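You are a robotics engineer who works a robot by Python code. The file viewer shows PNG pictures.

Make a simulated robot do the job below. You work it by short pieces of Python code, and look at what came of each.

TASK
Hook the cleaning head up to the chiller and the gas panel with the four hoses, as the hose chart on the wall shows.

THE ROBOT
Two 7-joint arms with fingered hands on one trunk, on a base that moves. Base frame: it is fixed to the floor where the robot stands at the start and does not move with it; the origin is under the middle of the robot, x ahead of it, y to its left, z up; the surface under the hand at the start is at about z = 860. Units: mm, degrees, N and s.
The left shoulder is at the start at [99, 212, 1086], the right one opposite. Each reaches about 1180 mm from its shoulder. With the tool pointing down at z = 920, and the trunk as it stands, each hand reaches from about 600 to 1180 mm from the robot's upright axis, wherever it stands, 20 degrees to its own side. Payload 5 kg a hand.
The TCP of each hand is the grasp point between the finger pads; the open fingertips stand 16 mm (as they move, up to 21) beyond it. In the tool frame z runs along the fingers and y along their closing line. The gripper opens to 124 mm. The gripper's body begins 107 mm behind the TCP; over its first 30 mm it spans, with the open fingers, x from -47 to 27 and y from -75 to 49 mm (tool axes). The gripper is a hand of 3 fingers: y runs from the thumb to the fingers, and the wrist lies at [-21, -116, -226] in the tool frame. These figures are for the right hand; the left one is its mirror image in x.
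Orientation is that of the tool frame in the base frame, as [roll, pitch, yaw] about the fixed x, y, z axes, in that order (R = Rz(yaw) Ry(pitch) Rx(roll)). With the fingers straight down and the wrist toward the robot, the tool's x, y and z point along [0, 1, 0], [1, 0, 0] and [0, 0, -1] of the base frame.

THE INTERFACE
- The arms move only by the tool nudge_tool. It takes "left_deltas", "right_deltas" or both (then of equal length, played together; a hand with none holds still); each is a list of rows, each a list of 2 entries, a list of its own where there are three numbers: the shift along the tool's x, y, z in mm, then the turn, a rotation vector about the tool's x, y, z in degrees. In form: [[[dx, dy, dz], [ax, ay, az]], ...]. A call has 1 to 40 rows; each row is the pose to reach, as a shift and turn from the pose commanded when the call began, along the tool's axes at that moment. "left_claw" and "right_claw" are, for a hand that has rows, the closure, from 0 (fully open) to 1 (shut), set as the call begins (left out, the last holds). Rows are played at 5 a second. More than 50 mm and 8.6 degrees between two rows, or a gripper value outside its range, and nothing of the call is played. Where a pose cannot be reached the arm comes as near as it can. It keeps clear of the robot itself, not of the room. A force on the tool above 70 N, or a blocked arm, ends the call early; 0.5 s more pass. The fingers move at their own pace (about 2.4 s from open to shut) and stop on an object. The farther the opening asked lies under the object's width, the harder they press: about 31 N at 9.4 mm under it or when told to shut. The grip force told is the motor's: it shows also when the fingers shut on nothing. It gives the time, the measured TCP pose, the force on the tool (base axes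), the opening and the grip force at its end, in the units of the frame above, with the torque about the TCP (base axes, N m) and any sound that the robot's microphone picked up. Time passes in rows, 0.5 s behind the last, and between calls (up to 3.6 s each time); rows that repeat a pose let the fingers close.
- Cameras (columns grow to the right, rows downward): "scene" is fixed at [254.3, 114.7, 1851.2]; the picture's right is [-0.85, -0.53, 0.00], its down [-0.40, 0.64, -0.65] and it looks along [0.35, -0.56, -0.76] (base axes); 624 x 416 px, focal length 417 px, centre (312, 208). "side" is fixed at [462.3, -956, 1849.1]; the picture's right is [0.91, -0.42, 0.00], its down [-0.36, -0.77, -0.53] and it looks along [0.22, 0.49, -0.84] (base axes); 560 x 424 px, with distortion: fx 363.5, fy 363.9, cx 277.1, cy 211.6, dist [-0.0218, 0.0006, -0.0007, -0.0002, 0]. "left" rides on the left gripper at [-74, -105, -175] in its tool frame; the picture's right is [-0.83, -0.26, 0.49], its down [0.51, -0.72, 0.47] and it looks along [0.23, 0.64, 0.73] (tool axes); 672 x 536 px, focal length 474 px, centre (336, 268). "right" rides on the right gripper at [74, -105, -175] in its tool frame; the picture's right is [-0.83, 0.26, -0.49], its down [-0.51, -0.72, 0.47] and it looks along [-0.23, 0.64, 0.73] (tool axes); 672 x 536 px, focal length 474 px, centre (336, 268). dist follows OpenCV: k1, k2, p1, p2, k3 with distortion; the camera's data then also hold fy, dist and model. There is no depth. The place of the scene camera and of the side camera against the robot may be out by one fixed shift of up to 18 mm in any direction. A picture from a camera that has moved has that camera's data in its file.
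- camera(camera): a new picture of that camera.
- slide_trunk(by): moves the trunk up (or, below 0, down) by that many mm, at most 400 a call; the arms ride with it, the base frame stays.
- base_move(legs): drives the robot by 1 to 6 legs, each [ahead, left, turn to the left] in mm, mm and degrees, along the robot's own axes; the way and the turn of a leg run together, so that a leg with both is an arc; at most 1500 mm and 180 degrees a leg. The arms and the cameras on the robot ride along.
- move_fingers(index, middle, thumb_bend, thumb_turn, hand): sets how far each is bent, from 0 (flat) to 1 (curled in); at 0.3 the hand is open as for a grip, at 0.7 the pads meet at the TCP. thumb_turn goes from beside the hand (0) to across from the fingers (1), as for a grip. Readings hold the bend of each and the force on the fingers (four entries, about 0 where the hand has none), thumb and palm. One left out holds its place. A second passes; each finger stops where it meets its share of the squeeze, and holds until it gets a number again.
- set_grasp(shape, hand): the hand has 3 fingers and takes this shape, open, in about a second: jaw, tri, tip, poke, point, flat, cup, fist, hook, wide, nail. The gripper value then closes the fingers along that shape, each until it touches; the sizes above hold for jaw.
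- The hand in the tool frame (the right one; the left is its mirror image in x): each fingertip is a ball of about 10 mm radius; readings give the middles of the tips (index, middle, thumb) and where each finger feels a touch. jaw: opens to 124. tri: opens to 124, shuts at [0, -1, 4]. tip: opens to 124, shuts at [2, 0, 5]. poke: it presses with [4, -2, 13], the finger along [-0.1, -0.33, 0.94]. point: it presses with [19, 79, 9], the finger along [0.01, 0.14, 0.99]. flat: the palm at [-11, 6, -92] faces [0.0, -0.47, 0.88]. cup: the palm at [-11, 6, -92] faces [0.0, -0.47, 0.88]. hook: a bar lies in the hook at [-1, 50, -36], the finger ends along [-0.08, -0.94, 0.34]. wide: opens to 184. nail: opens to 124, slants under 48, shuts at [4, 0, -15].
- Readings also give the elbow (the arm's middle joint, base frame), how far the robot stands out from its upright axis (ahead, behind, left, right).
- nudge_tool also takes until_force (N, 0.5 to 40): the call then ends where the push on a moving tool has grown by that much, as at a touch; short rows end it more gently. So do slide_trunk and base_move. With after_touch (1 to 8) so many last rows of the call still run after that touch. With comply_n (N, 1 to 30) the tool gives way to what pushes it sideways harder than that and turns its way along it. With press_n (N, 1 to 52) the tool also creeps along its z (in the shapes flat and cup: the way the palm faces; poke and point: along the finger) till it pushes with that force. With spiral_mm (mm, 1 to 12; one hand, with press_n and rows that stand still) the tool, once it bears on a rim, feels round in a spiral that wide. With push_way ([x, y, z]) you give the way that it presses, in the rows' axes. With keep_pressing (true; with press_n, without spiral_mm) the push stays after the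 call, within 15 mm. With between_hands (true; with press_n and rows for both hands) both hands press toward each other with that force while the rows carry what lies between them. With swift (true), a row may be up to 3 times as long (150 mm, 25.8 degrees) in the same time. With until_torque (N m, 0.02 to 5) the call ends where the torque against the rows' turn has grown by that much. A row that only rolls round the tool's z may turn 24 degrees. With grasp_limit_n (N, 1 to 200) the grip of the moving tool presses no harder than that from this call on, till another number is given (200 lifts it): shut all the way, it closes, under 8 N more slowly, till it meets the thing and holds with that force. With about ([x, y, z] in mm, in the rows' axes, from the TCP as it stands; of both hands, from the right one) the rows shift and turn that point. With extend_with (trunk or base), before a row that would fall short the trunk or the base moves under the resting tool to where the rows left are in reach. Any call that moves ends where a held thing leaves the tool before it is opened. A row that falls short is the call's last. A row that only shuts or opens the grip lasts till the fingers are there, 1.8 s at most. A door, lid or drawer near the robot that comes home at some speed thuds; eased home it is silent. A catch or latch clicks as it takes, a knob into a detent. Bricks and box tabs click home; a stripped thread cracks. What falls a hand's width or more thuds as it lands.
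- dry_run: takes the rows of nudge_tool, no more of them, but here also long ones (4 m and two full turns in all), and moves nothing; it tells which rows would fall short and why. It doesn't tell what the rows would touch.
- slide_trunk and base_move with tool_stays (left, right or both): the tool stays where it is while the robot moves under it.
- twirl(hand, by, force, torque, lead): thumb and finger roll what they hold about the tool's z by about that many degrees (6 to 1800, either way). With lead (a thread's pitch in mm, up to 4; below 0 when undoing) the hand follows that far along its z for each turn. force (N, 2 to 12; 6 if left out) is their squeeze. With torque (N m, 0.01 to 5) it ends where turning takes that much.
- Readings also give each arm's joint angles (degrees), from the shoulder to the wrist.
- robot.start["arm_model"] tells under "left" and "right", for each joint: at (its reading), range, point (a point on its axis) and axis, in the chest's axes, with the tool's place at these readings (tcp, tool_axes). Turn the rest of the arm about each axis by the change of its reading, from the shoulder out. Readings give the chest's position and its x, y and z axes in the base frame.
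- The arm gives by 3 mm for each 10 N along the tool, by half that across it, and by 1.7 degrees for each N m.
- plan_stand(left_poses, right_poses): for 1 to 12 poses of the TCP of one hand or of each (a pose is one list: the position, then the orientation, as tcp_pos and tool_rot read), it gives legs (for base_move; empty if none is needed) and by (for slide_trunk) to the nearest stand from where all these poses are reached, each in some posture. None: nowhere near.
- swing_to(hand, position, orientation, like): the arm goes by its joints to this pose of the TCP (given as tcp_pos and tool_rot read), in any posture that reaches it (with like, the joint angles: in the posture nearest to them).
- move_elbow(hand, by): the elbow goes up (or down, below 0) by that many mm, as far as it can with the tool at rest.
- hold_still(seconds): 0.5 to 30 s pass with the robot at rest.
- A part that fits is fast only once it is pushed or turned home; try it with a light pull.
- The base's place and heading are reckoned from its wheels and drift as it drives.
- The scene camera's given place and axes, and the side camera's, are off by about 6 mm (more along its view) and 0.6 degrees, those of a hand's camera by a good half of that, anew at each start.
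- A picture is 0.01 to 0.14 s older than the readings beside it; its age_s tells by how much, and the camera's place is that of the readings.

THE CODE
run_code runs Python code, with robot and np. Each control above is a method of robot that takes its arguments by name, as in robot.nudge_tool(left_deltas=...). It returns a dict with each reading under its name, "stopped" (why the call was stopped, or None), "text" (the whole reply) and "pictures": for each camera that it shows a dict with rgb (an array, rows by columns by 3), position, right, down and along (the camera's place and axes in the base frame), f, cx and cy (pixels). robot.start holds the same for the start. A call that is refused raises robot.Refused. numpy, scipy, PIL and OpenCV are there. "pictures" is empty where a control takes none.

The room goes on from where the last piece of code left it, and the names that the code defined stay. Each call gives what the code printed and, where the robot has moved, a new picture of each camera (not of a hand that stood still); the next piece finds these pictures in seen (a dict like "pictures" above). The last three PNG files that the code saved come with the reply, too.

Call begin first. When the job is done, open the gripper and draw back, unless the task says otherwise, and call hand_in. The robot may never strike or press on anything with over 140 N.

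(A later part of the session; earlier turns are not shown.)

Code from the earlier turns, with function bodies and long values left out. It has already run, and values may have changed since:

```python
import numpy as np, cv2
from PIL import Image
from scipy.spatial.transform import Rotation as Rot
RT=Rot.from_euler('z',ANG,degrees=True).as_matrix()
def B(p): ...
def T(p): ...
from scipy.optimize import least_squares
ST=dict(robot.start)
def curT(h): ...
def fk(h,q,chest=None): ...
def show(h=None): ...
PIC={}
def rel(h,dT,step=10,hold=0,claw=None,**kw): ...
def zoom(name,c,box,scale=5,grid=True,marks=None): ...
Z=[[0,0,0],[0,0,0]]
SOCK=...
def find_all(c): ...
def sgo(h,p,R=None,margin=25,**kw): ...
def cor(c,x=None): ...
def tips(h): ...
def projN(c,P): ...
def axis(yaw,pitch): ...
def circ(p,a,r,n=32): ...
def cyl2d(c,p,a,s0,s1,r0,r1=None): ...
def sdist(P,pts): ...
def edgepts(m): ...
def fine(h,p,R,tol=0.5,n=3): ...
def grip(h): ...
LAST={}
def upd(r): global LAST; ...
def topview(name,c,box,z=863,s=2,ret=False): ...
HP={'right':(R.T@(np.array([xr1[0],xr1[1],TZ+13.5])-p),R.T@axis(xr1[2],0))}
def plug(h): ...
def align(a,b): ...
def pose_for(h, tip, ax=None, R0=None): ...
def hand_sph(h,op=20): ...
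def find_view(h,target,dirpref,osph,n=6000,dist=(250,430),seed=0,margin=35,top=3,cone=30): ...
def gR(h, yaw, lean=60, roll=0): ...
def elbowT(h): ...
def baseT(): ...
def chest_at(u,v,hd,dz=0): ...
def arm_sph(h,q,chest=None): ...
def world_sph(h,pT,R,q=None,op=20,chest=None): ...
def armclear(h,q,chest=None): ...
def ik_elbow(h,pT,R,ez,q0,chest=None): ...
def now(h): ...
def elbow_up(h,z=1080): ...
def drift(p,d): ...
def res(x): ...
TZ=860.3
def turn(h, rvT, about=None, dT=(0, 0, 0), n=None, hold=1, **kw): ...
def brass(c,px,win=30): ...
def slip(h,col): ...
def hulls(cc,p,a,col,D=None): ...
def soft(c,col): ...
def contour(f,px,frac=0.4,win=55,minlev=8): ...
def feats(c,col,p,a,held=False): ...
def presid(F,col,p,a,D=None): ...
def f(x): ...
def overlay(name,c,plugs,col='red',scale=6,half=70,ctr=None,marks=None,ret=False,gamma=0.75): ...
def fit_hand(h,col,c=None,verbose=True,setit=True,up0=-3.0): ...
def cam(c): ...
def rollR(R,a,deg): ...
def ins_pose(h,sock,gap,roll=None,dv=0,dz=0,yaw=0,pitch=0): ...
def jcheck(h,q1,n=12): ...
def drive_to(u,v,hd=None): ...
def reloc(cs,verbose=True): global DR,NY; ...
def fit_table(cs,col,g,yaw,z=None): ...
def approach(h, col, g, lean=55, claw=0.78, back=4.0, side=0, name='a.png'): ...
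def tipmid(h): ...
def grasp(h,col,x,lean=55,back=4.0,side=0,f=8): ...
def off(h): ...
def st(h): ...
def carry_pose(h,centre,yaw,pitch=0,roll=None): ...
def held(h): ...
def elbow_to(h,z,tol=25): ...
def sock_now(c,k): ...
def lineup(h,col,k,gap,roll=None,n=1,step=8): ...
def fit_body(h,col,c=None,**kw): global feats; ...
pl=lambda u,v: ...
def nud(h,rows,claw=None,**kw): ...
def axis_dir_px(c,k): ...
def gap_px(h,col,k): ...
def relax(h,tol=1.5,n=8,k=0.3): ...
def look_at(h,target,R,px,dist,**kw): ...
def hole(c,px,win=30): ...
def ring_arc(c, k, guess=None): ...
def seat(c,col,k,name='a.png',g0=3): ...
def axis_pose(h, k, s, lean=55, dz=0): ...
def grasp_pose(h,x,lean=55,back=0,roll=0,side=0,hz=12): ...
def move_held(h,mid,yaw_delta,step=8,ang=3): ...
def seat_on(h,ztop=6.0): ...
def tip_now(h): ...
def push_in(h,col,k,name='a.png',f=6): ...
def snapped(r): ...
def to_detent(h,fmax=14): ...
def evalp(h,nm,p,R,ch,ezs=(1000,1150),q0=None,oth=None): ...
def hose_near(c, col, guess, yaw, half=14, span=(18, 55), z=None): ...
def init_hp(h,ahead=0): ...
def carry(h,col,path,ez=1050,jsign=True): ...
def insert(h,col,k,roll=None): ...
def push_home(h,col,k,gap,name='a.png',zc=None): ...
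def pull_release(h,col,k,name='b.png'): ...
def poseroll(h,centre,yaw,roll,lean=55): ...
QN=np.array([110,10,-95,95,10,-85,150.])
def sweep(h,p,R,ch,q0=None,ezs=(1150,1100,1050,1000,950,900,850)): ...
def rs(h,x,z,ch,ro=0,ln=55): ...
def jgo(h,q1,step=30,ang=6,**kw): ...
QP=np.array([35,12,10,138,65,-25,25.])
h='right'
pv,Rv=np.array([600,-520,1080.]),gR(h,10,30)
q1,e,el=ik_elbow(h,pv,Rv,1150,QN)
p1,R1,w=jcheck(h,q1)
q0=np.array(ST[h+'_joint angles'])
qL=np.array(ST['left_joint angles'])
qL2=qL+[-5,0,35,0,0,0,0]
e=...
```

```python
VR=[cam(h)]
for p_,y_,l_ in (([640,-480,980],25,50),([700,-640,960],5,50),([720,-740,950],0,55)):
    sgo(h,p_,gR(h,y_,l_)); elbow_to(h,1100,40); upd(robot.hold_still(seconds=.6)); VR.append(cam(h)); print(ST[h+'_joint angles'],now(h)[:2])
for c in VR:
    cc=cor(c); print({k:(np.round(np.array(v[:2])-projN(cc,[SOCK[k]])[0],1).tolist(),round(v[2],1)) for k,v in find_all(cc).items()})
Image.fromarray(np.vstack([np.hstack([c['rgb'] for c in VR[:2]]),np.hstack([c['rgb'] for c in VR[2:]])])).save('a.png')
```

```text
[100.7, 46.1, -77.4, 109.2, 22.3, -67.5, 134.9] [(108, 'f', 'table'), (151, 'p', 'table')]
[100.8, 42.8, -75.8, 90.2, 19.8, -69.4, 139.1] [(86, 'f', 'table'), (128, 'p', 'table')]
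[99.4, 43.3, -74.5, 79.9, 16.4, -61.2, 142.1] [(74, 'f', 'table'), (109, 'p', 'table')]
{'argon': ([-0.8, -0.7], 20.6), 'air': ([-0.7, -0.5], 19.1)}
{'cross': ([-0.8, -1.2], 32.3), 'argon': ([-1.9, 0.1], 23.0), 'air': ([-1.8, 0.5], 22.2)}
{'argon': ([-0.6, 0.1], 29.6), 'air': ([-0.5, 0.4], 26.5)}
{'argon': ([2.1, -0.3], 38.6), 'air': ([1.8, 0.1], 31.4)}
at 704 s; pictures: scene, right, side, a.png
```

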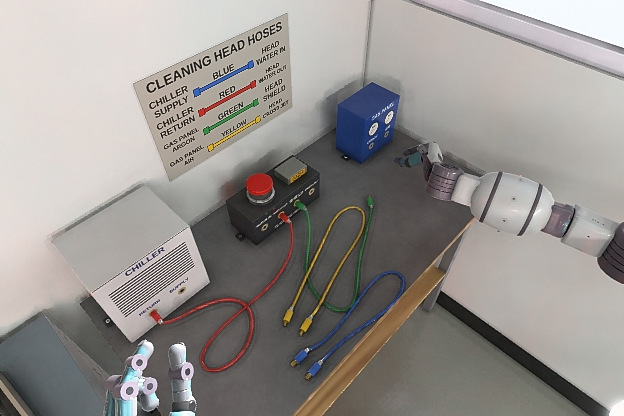

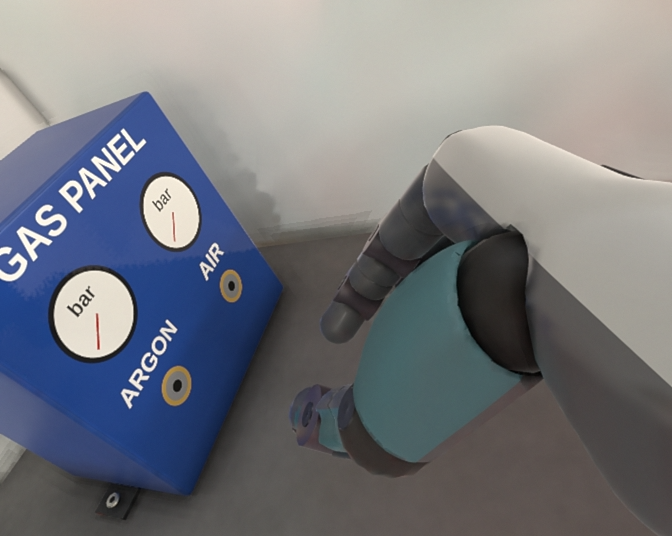

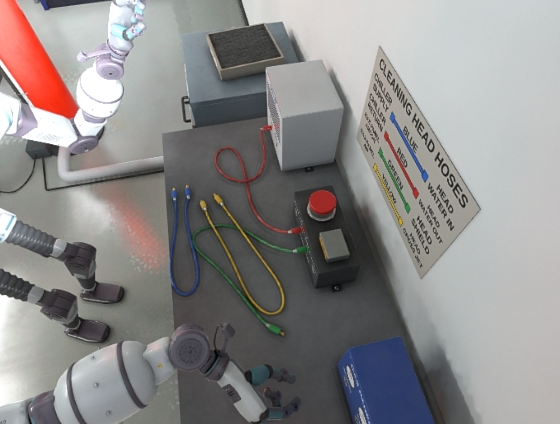

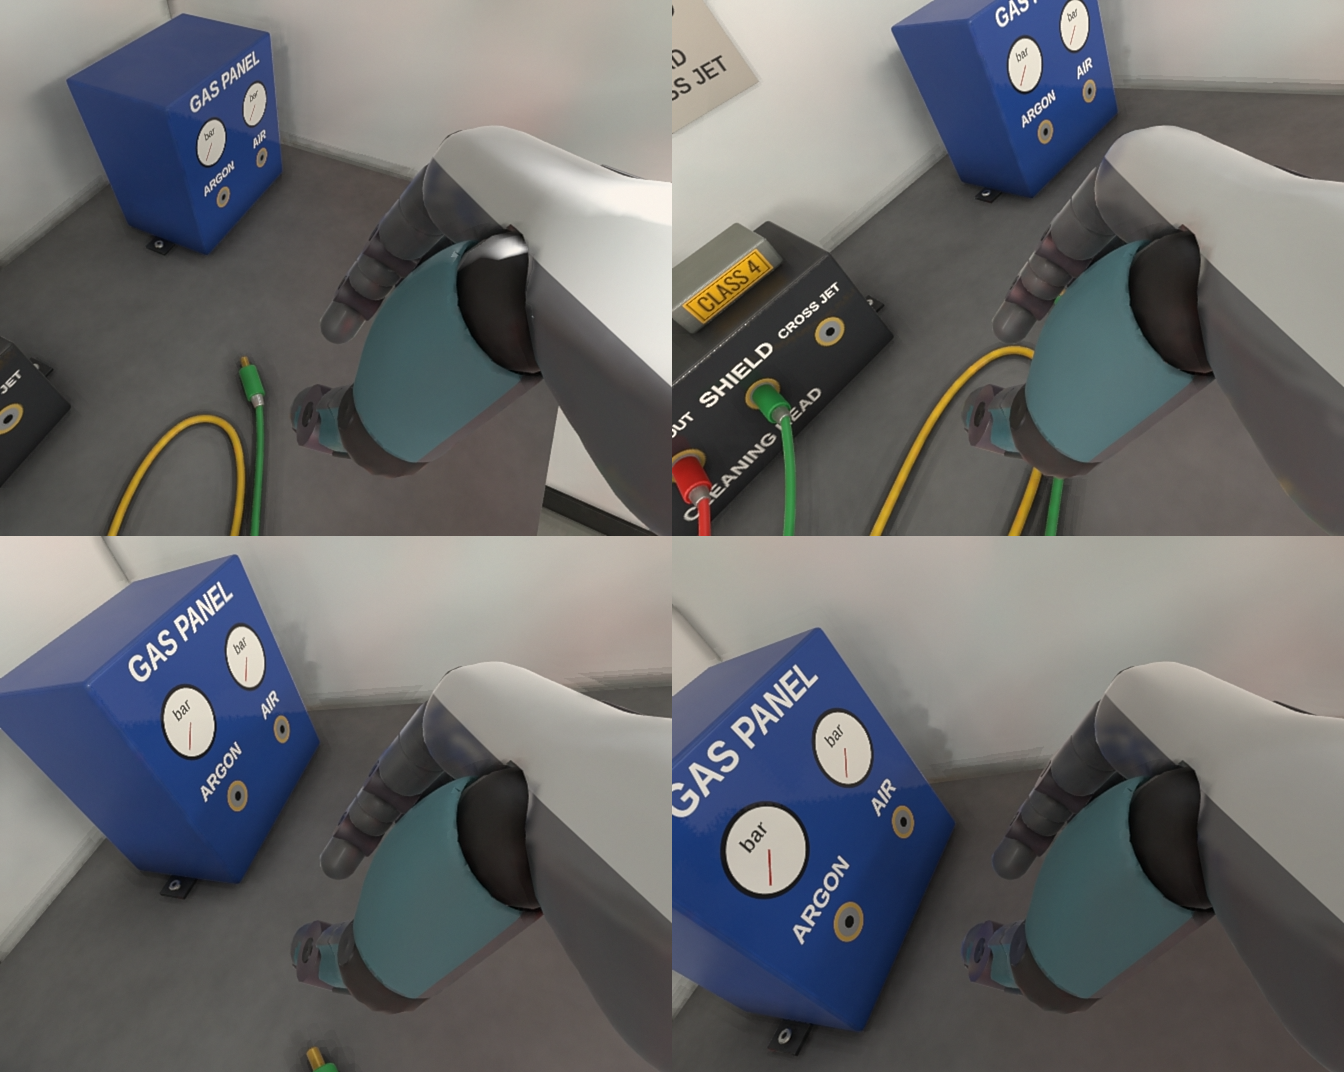

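```python
def tri_sock(cs,k):
    ob=[(cor(c),find_all(cor(c)).get(k)) for c in cs]; ob=[(c,v) for c,v in ob if v]
    s=least_squares(lambda p:np.concatenate([projN(c,[p])[0]-v[:2] for c,v in ob]),SOCK[k])
    print(k,s.x,'was',SOCK[k],'res',np.round(s.fun,1), 'dia',[round(v[2]*((B(s.x)-c['position'])@c['along'])/c['f'],1) for c,v in ob]); return s.x
for k in ('argon','air'): tri_sock(VR,k)
ims=[]
for k in ('left','right'):
    c=cam(k); cc=cor(c); t=tips(k); P=projN(cc,t[[0,2]]); print(k,P,ST[k+'_fingertips'])
    x0=270 if k=='left' else 272
    zoom('a.png',c,(x0,280,x0+130,470),4,marks=list(P)); a=np.array(Image.open('a.png'))
    for p_,tt in zip(P,t[[0,2]]):
        r=10*cc['f']/((B(tt)-cc['position'])@cc['along']); cv2.circle(a,(int((p_[0]-x0+.5)*4),int((p_[1]-280+.5)*4)),int(r*4),(0,255,0),1)
    ims.append(a)
Image.fromarray(np.hstack(ims)).save('a.png')
```

```text
argon [ 851.  -747.6  910.6] was [ 847.4 -745.1  913.8] res [-0.1  0.6  1.5  0.9  0.4  0.2 -1.4 -0.8] dia [np.float64(23.8), np.float64(24.5), np.float64(23.7), np.float64(24.7)]
air [ 853.  -834.2  909.6] was [ 848.6 -829.9  913.6] res [-0.2  0.3  1.4  0.7  0.2  0.3 -1.2 -0.6] dia [np.float64(24.3), np.float64(25.4), np.float64(24.2), np.float64(23.8)]
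left [[322.5 318.8]
 [342.5 406.6]] [[-1.8, 23.0, 5.3], [11.9, -3.6, -57.1], [0.0, -23.3, 2.8]]
right [[335.7 327. ]
 [310.1 416.5]] [[1.5, 22.7, 5.0], [-13.2, -4.0, -56.9], [0.2, -24.7, 3.1]]
at 704 s; pictures: a.png
```

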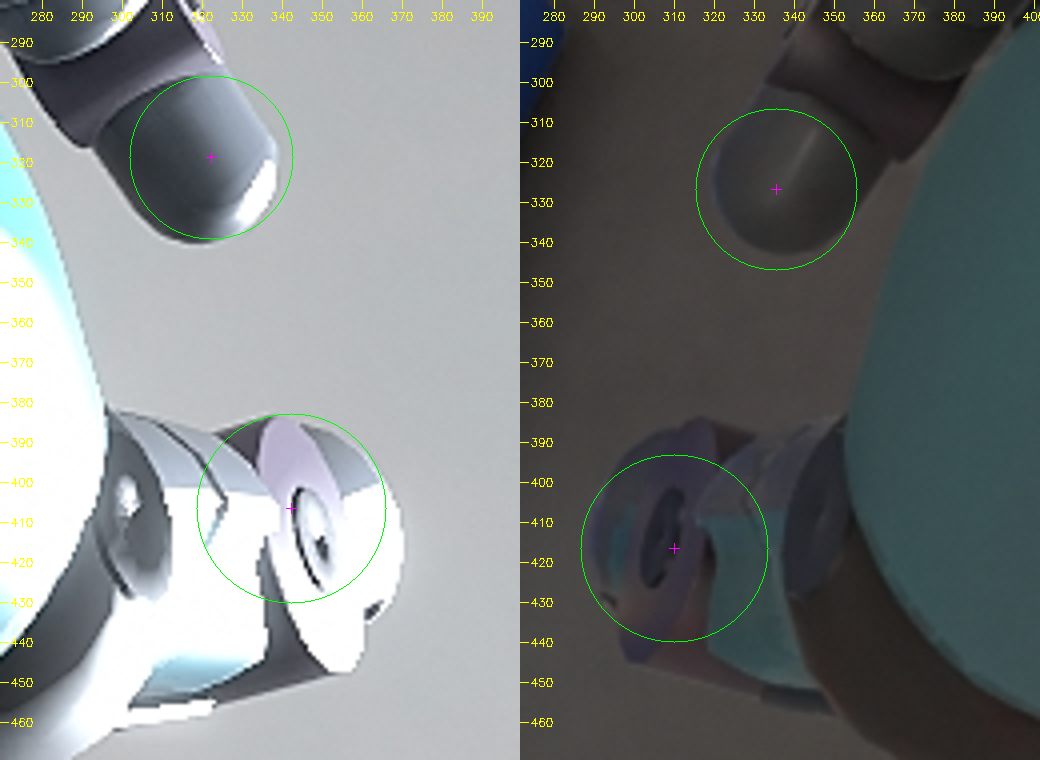

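```python
def tri_sock(cs,k,z=915.6,wz=2.0):
    ob=[(cor(c),find_all(cor(c)).get(k)) for c in cs]; ob=[(c,v) for c,v in ob if v]
    s=least_squares(lambda p:np.r_[np.concatenate([projN(c,[p])[0]-v[:2] for c,v in ob]),wz*(p[2]-z)],SOCK[k])
    print(k,s.x,'was',SOCK[k],'res',np.round(s.fun,1)); return s.x
for k in ('argon','air'): SOCK[k]=tri_sock(VR,k)
x,e=fit_table([VR[0]],'green',[714,-578],-39); print(x,e)
sgo(h,[680,-580,960],gR(h,-20,47)); elbow_to(h,1060,30)
def approach2(h,col,g,lean=55,back=4.0,name='a.png',ez=1080,dyaw=0,ahead=36,up=26):
    g2=np.array(g,float)+[0,0,dyaw]
    pg,Rg=grasp_pose(h,g2,lean,back,hz=12); a=axis(g2[2],0)
    sgo(h,pg+[0,0,up]-a*ahead,Rg,margin=5); elbow_to(h,ez,30); upd(robot.hold_still(seconds=.6))
    c=cam(h); x,e=fit_table([c],col,g[:2],g[2]); print('plug',x,e,now(h),ST[h+'_joint angles'])
    overlay(name,c,[(np.r_[x[:2],TZ+8],axis(x[2],0))],col,half=70,scale=5)
    return x
x=approach2(h,'green',x,lean=46,ez=1050,dyaw=4)
```

```text
argon [ 846.1 -744.2  915.2] was [ 847.4 -745.1  913.8] res [ 1.1  0.6  2.1 -0.7  0.6 -0.5 -2.6  0.4 -0.9]
air [ 846.6 -827.5  915.3] was [ 848.6 -829.9  913.6] res [ 0.9  0.7  1.8 -0.8  0.4 -0.4 -2.3  0.5 -0.6]
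[ 710.8 -579.4  -41.8] 0.23
plug [ 709.3 -579.4  -41.9] 0.2 [(25, 'f', 'table'), (74, 'p', 'table'), (107, 'w', 'table')] [103.1, 18.2, -82.8, 71.8, 23.9, -115.1, 172.6]
at 708 s; pictures: scene, right, side, a.png
```

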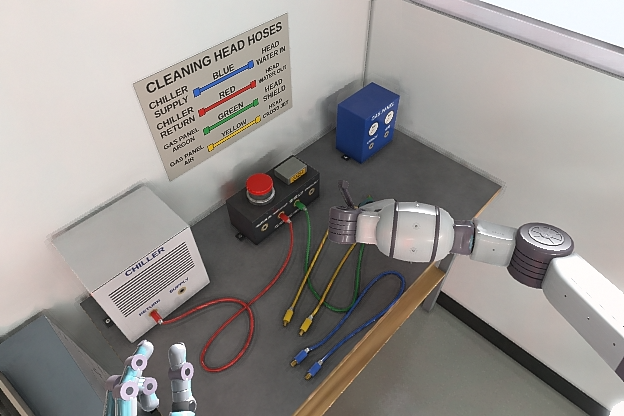

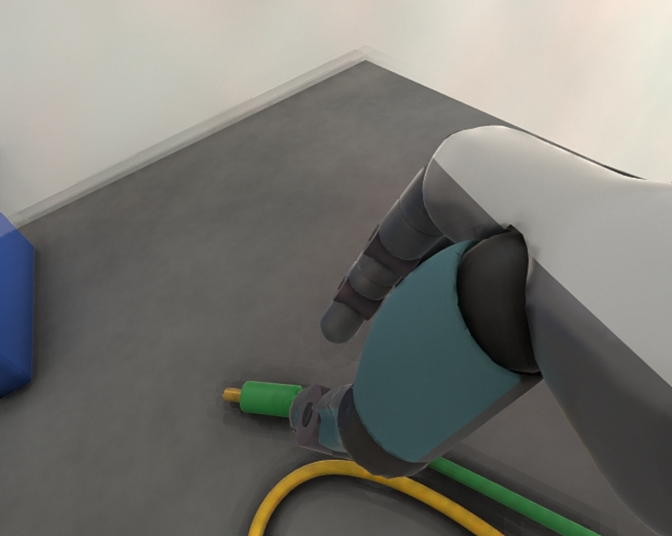

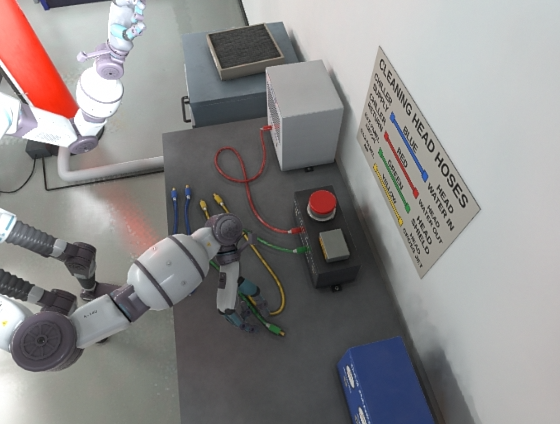

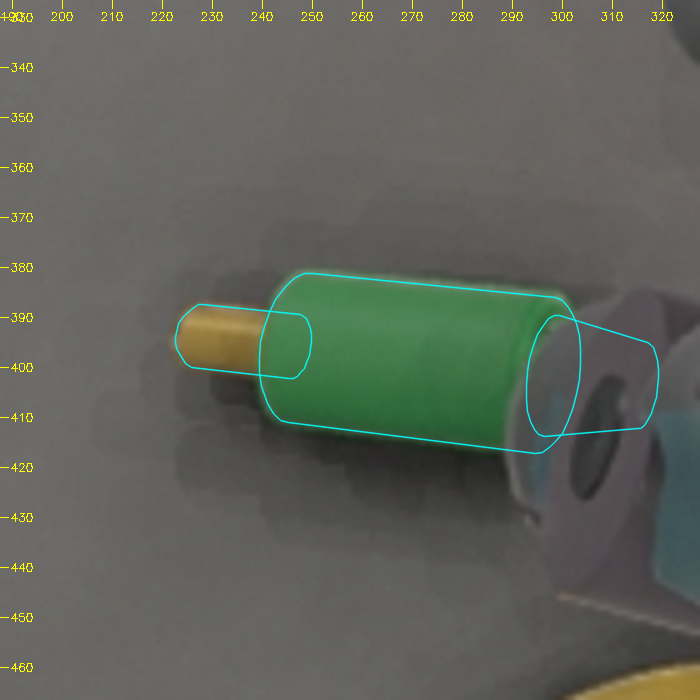

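```python
for dy in (4,8,12):
    for ln in (50,44): print(dy,ln,rs('right',x+[0,0,dy],0,None,1.5,ln))
a=topview('a.png',PIC['right'],(640,790,-630,-470),s=5,ret=True); b=topview('a.png',VR[0],(640,790,-630,-470),s=5,ret=True)
Image.fromarray(np.hstack([a,b])).save('a.png')
```

```text
4 50 [(1050, 77, 'ft', 0), (1000, 53, 'ft', 4), (950, 28, 'ft', 5), (900, 3, 'ft', 12)]
4 44 [(1050, 88, 'ft', 4), (1000, 63, 'ft', 3), (950, 38, 'ft', 4), (900, 12, 'ft', 14)]
8 50 [(1050, 78, 'ft', 1), (1000, 53, 'ft', 6), (950, 28, 'ft', 7), (900, 4, 'ft', 11)]
8 44 [(1100, 110, 'ft', 0), (1050, 88, 'ft', 6), (1000, 63, 'ft', 5), (950, 38, 'ft', 5), (900, 14, 'ft', 12)]
12 50 [(1050, 78, 'ft', 2), (1000, 53, 'ft', 8), (950, 29, 'ft', 9), (900, 5, 'ft', 12)]
12 44 [(1100, 111, 'ft', 1), (1050, 88, 'ft', 8), (1000, 64, 'ft', 7), (950, 39, 'ft', 7), (900, 14, 'ft', 12)]
at 708 s; pictures: a.png
```

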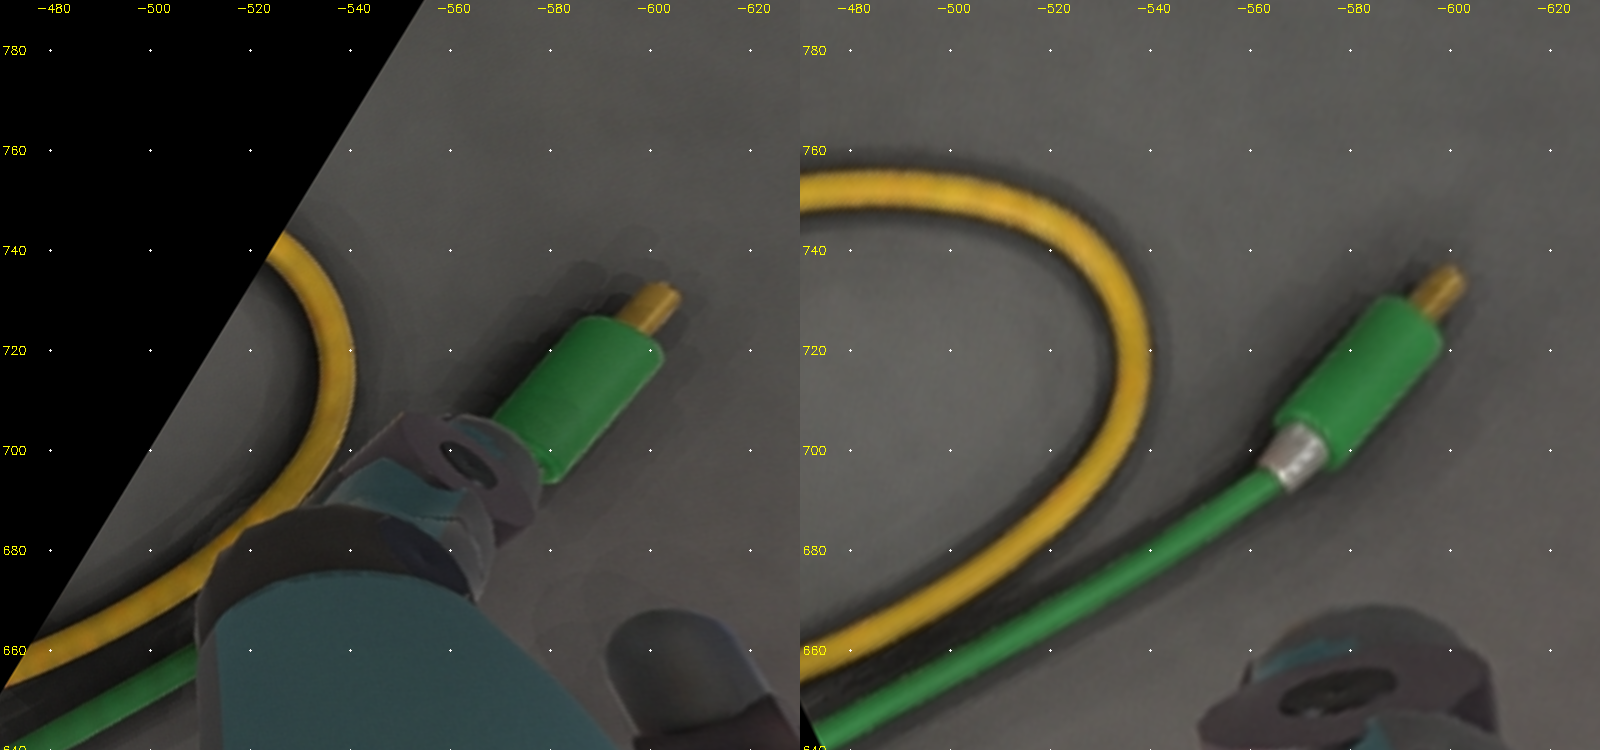

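```python
def grasp2(h,col,x,lean=55,back=0.0,side=0,f=8,dyaw=0,ez=1080):
    pg,Rg=grasp_pose(h,np.array(x)+[0,0,dyaw],lean,back,side=side,hz=12,roll=-1.5 if h=='left' else 1.5)
    sgo(h,pg+[0,0,20],Rg,margin=2,step=15); elbow_to(h,ez,30); fine(h,pg+[0,0,20],Rg,tol=.8,n=2)
    r=rel(h,[0,0,-25],step=2.5,until_force=2.0); t=tips(h); print('down',t[0],t[2],r.get(h+'_touch'),now(h),ST[h+'_joint angles'])
    if tipmid(h)[2]>TZ+15: print('stopped high'); return False
    nud(h,[Z]*6,claw=1.0,grasp_limit_n=f); grip(h)
    p,R=curT(h); a=axis(x[2],0); m=tipmid(h); c=np.r_[x[:2],TZ+8]; n=np.cross([0,0,1],a); c=c+n*((m-c)@n)
    HP[h]=(R.T@(c-p),R.T@a); print('ahead',(c-m)@a,'mid z',m[2])
    return ST[h+'_width']>9
ok=grasp2(h,'green',x,lean=45,back=0,side=0,dyaw=8,ez=1030)
if ok:
    rel(h,[0,0,13],step=3); st(h)
    move_held(h,[713,-537,tipmid(h)[2]],18,step=9,ang=4); st(h)
    if held(h) and ST[h+'_width']>8: seat_on(h)
    c=cam(h); zoom('a.png',c,(220,300,400,460),5)
```

```text
STOP: stopped in row 9 (right hand): the force on the tool changed by as much as was asked; the comma
down [ 694.7 -598.6  872.1] [ 721.9 -562.1  873.9] [None, None, [-6.6, -25.5, 15.2]] [(2, 'f', 'table'), (50, 'p', 'table'), (74, 'fore', 'table')] [96.0, 16.4, -70.5, 66.6, 10.9, -108.5, 161.7]
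w 9.3 gf 3.8 touch [[0.8, 7.9, 8.1], None, [-3.1, -8.9, 7.4]] ff [2.9, 0.0, 0.0, 0.1, 3.5, 0.0] tips [[3.0, 14.7, 5.1], [-13.8, -4.7, -66.9], [1.7, -15.5, 2.8]]
ahead -0.3917368052962065 mid z 874.1002868696085
mid [ 707.7 -581.1  885.6] F [-0.2  0.7 -0.3] off [-2.8, -5.2] w 7.7 gf 2.8 3.2 3.3
mid [ 714.4 -537.9  886.4] F [ 0.3 -0.5  0.1] off [-3.0, -5.2] w 7.6 gf 3.0 3.1 3.0
at 719 s; pictures: scene, right, side, a.png
```

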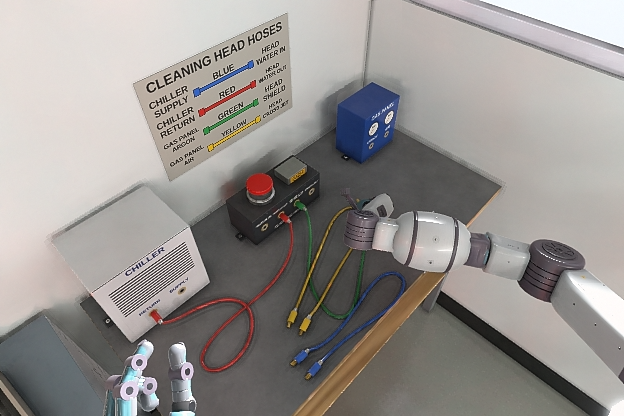

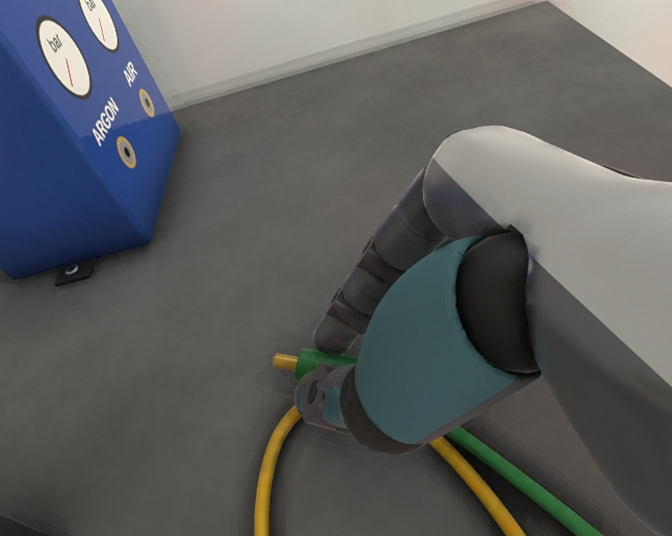

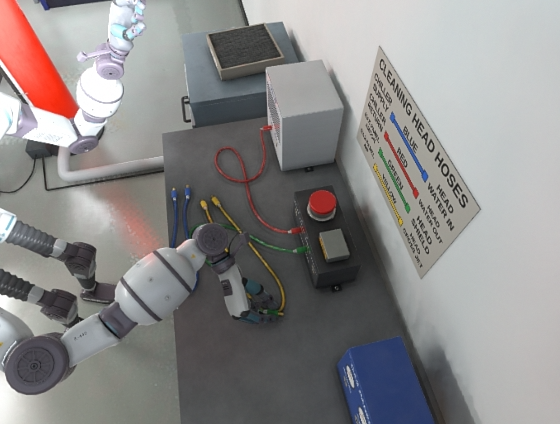

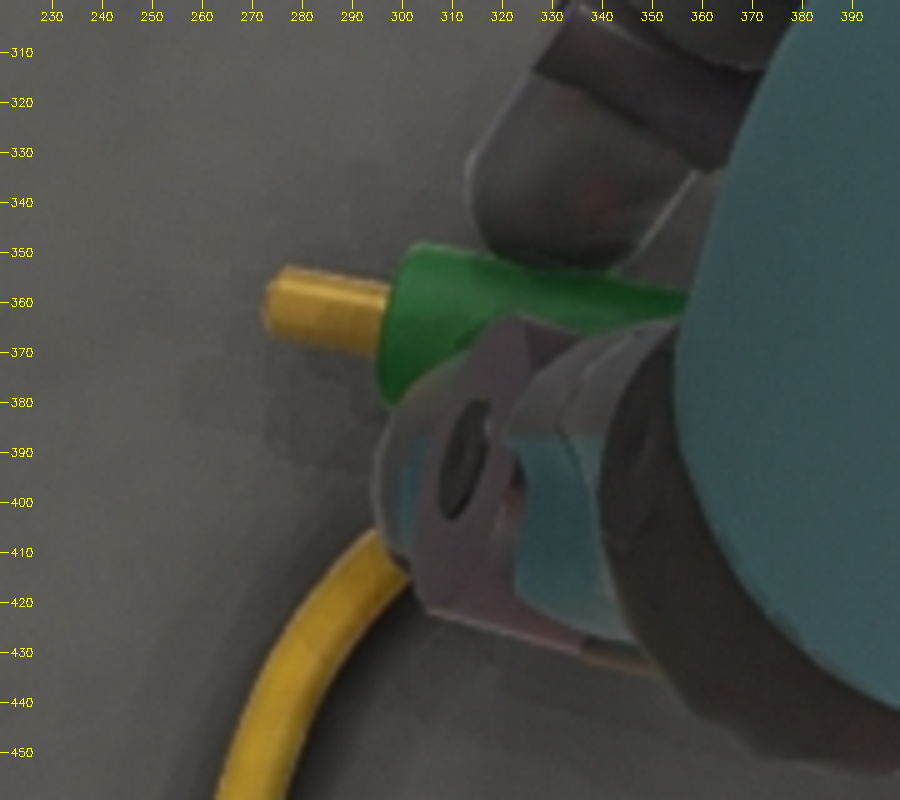

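```python
st(h); grip(h)
seat_on(h); grip(h)
c,p,a,pts=fit_hand(h,'green',up0=-1); overlay('a.png',c,[(p,a)],'green',half=60,scale=7,marks=list(pts))
```

```text
mid [ 714.4 -537.9  886.4] F [ 0.3 -0.5  0.1] off [-3.0, -5.2] w 7.6 gf 3.0 3.1 3.0
w 7.6 gf 3.0 touch [[0.7, 8.0, 8.4], None, [-3.0, -7.2, 6.1]] ff [3.1, 0.0, 0.0, 0.1, 3.0, 0.0] tips [[3.1, 15.3, 6.4], [-13.8, -4.7, -66.9], [1.2, -15.4, 3.1]]
mid [ 715.7 -537.   879.5] F [ 1.  -1.4  3.1] off [-2.8, -4.3] w 9.4 gf 8.0 5.8 5.4
mid [ 716.2 -536.4  879.7] F [ 1.4 -0.5  4.4] off [-3.0, -3.5] w 9.6 gf 2.9 3.5 4.2
mid [ 716.8 -535.9  878.3] F [2.9 1.  7.3] off [-4.4, -5.1] w 9.7 gf 2.9 3.6 5.5
mid [ 716.3 -535.1  877.9] F [ 3.1 -0.3  8.8] off [-3.2, -3.9] w 9.6 gf 3.4 4.2 6.3
mid [ 714.5 -537.8  873.2] F [-0.9 -3.7  3.7] off [-2.9, -7.5] w 9.4 gf 3.3 6.2 5.0
mid [ 714.1 -537.3  883. ] F [ 0.6  0.4 -0.6] off [-4.2, -2.2] w 8.2 gf 13.8 11.1 12.0
[[-4.4, -2.4], [-4.2, -3.0], [-4.2, -2.2]]
w 8.2 gf 13.8 touch [[-0.5, 8.8, 6.9], None, [-1.3, -5.7, 5.9]] ff [11.1, 0.0, 0.0, 0.1, 12.0, 0.0] tips [[3.6, 15.1, 4.9], [-11.7, -3.7, -71.0], [-0.3, -14.1, 4.1]]
in hand [-2.7  0.9  7.4] [0.668, -0.047, 0.743] ahead -0.7 side 0.3 up -5.2 | yaw -18.8 pitch -2.9 tip [ 739.5 -546.2  876.5] res 0.24 91 57
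at 730 s; pictures: scene, right, side, a.png
```

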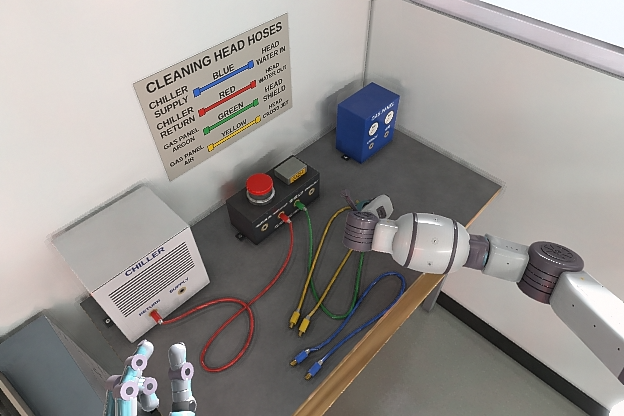

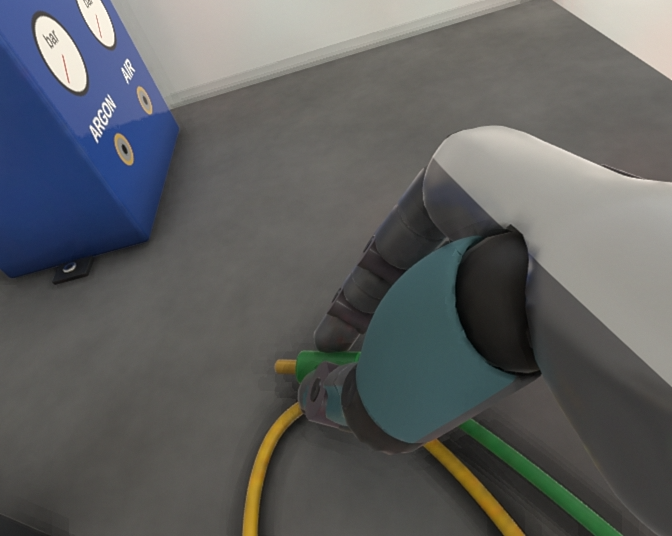

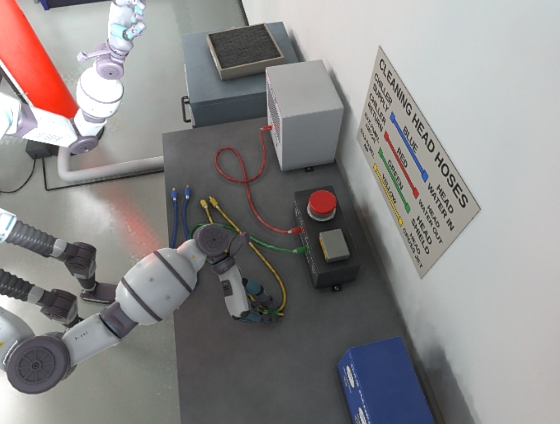

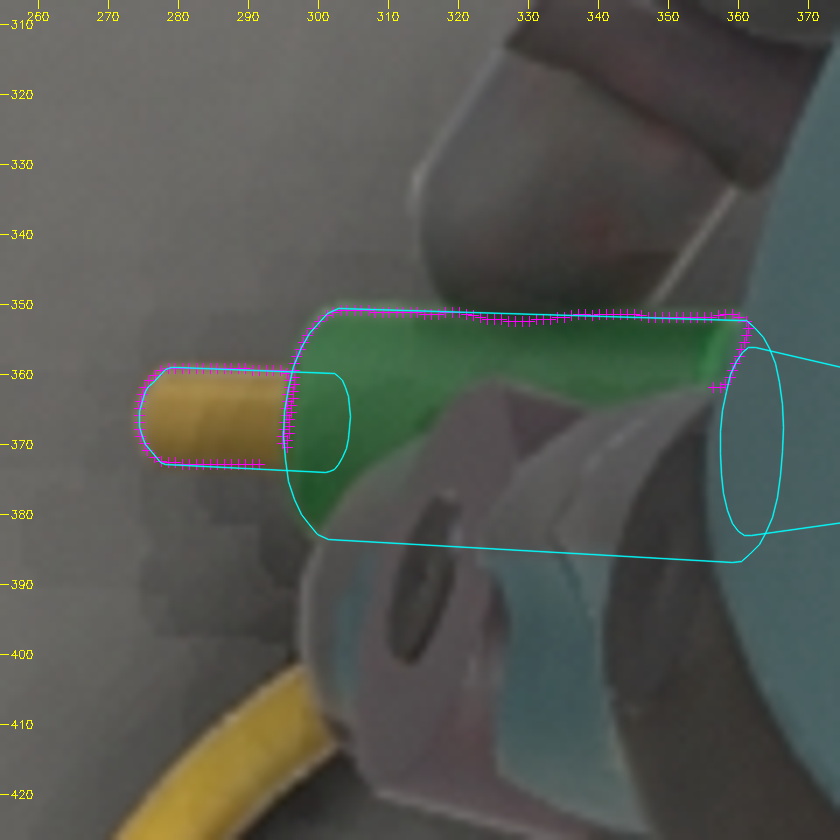

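```python
a=topview('a.png',c,(640,790,-600,-440),s=5,ret=True); b=topview('a.png',VR[0],(640,790,-600,-440),s=5,ret=True)
for im in (a,b):
    for t in list(tips(h)[[0,2]])+[tipmid(h)]:
        cv2.circle(im,(int((-440-t[1])*5),int((790-t[0])*5)),4,(255,0,255),-1)
Image.fromarray(np.hstack([a,b])).save('a.png'); print(tips(h))
nud(h,[Z]*1,claw=1.0,grasp_limit_n=8); st(h)
```

```text
[[ 710.2 -551.5  883.8]
 [ 656.8 -511.1  926.9]
 [ 717.9 -523.1  882.2]]
mid [ 714.3 -536.4  882.4] F [ 0.1  0.  -0.6] off [-2.1, -2.8] w 6.6 gf 4.9 6.1 5.9
at 731 s; pictures: scene, side, a.png
```

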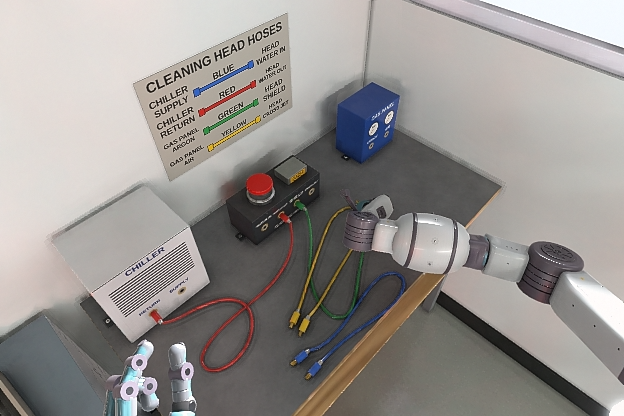

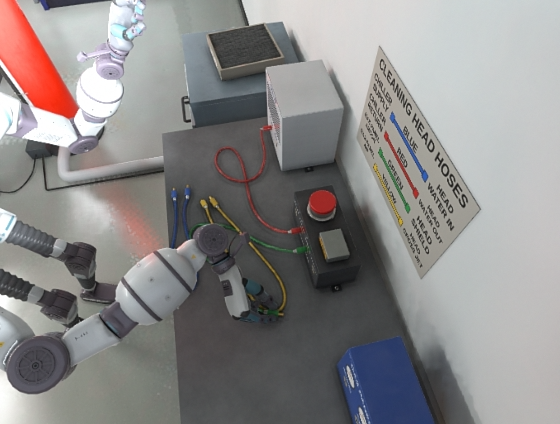

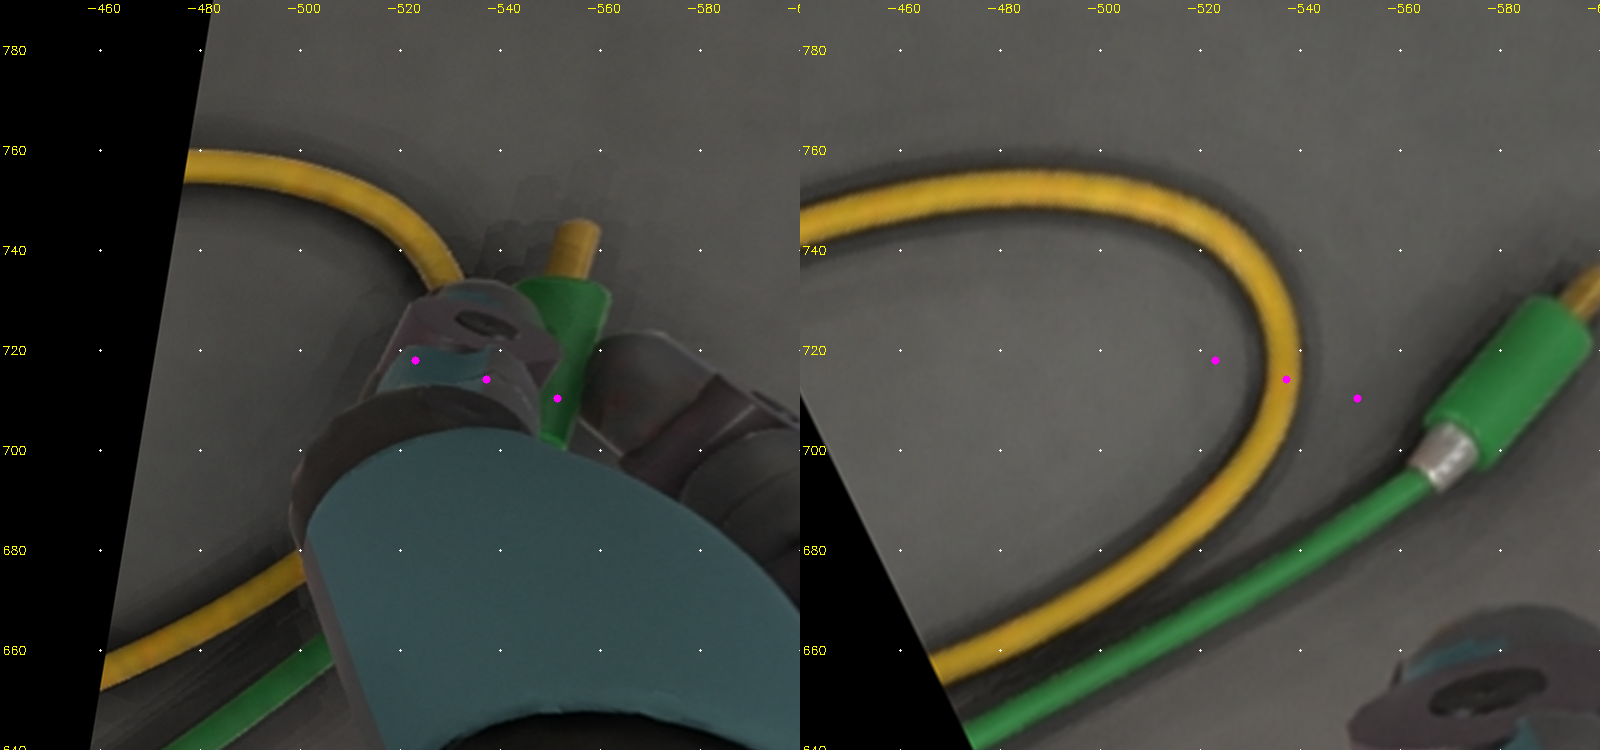

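```python
m=tipmid(h); rel(h,[0,0,4],step=2); move_held(h,[694.5,-519,886.5],0,step=9); st(h)
c=cam(h); a=topview('a.png',c,(640,790,-600,-440),s=5,ret=True)
for t in list(tips(h)[[0,2]])+[tipmid(h)]: cv2.circle(a,(int((-440-t[1])*5),int((790-t[0])*5)),4,(255,0,255),-1)
Image.fromarray(a).save('a.png')
if held(h):
    m=tipmid(h); rel(h,[0,0,880.5-m[2]],step=2,hold=1); st(h); nud(h,[Z]*2,claw=1.0,grasp_limit_n=3)
    for i in range(3):
        rel(h,[0,0,-1.6],step=.8,hold=1); st(h); print('  ',LAST.get(h+'_touch'))
        if T(ST[h+'_contact_force'])[2]>6: break
```

```text
mid [ 692.6 -518.6  886.5] F [ 0.3 -0.4 -0.3] off [-2.2, -4.1] w 8.2 gf 3.6 3.8 3.3
mid [ 694.  -517.7  880.8] F [-0.6  0.2  1.4] off [-2.7, -5.0] w 8.2 gf 3.3 3.8 3.5
mid [ 693.7 -516.7  878.3] F [-0.7  1.   0.3] off [-4.0, -4.1] w 8.1 gf 3.0 3.7 3.8
   [[-0.2, 7.7, 8.5], None, [-2.0, -7.0, 5.5]]
mid [ 691.4 -516.   878.6] F [-1.2 -0.3  4.8] off [-4.0, -4.5] w 8.1 gf 2.9 4.4 5.1
   [[-1.0, 8.2, 7.7], None, [-2.5, -7.0, 5.6]]
mid [ 691.2 -516.1  878.2] F [-1.7  0.7  4.6] off [-2.7, -4.3] w 8.1 gf 2.8 5.0 5.3
   [[0.4, 7.7, 7.2], None, [-2.2, -6.5, 5.6]]
at 737 s; pictures: scene, right, side, a.png
```

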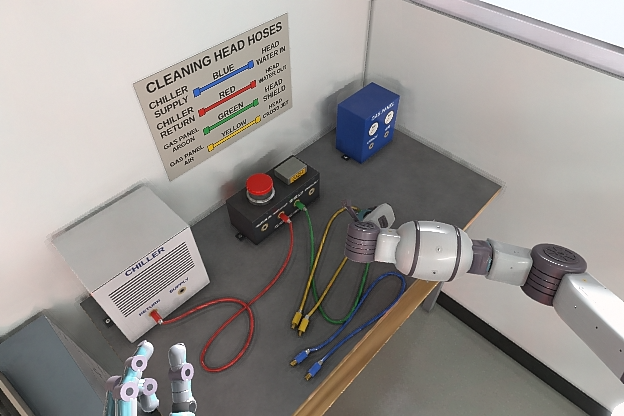

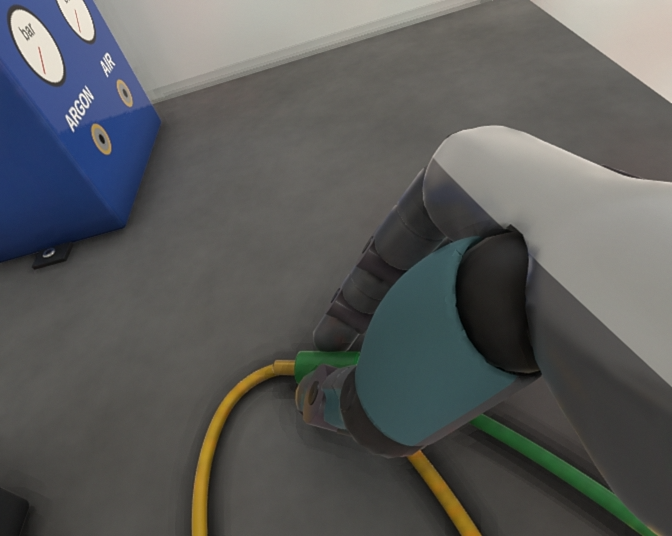

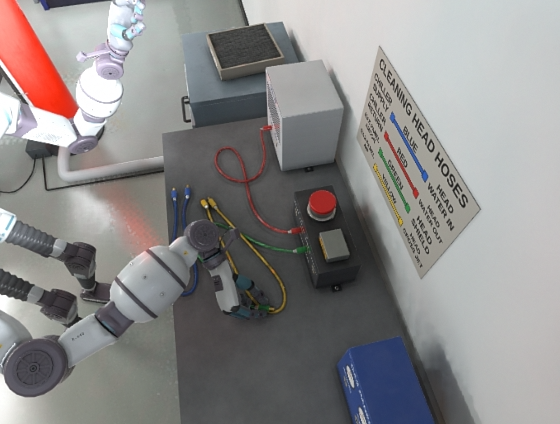

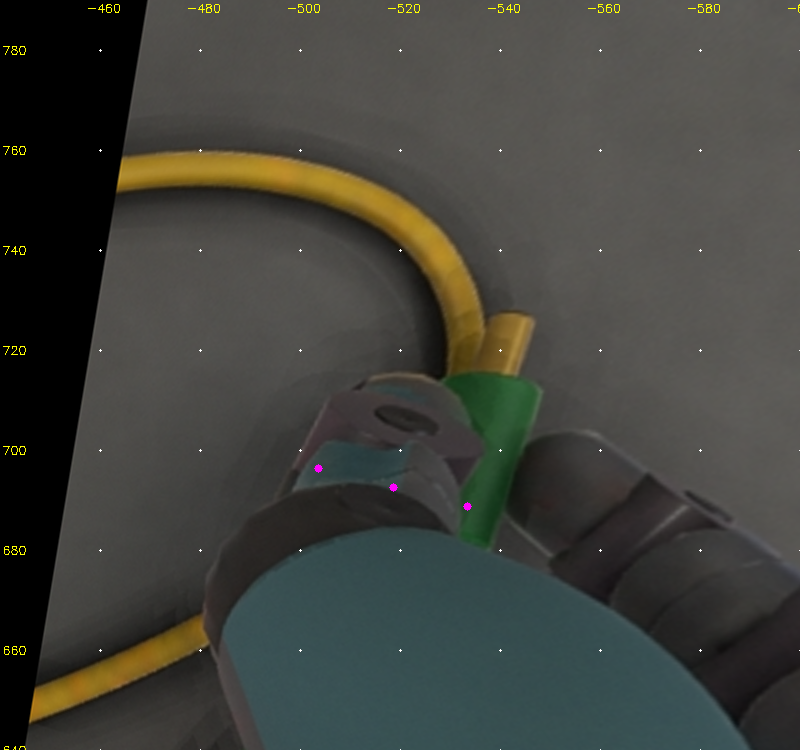

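```python
m=tipmid(h); p0,R0=curT(h)
rows=[[[float(v) for v in R0.T@np.array([0,0,-dz])],[0,0,0]] for dz in (0.3,0.8,1.4,2.0,2.6,3.2,3.6,3.6)]
nud(h,rows,claw=0.875,grasp_limit_n=3); st(h); print(tips(h)[[0,2]],LAST.get(h+'_touch'))
m=tipmid(h)
if m[2]>874.8: rel(h,[0,0,874.3-m[2]],step=.7,hold=1); st(h)
nud(h,[Z]*4,claw=1.0,grasp_limit_n=14); st(h)
rel(h,[0,0,12],step=3); nud(h,[Z]*3,claw=1.0,grasp_limit_n=31); st(h); grip(h)
c,p,a,pts=fit_hand(h,'green',up0=-1); overlay('a.png',c,[(p,a)],'green',half=60,scale=7,marks=list(pts))
```

```text
mid [ 693.4 -518.5  872.7] F [ 1.3 -1.9  5. ] off [-10.5, -13.0] w 16.6 gf 0.0 1.6 2.7
[[ 687.  -535.6  872.1]
 [ 699.8 -501.3  873.3]] [[-4.0, 19.2, 14.1], None, [-5.9, -20.1, 15.1]]
mid [ 694.3 -516.7  873.6] F [2.1 0.9 2.8] off [-0.1, -3.3] w 11.8 gf 13.8 12.4 15.0
mid [ 693.8 -517.4  882.8] F [ 0.5  0.2 -0.9] off [0.3, 0.6] w 9.7 gf 13.8 12.7 13.0
w 9.7 gf 13.8 touch [[2.4, 7.6, 5.4], None, [1.8, -6.9, 3.3]] ff [12.7, 0.0, 0.0, 0.0, 13.0, 0.0] tips [[2.2, 14.9, 5.4], [-12.1, -3.4, -69.7], [1.0, -14.8, 3.6]]
in hand [ 28.7 -50.  -80.5] [0.784, -0.45, -0.428] ahead 80.2 side -16.9 up 7.3 | yaw 38.6 pitch 60.1 tip [ 684.1 -448.5  987.2] res 2.67 88 157
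at 743 s; pictures: scene, right, side, a.png
```

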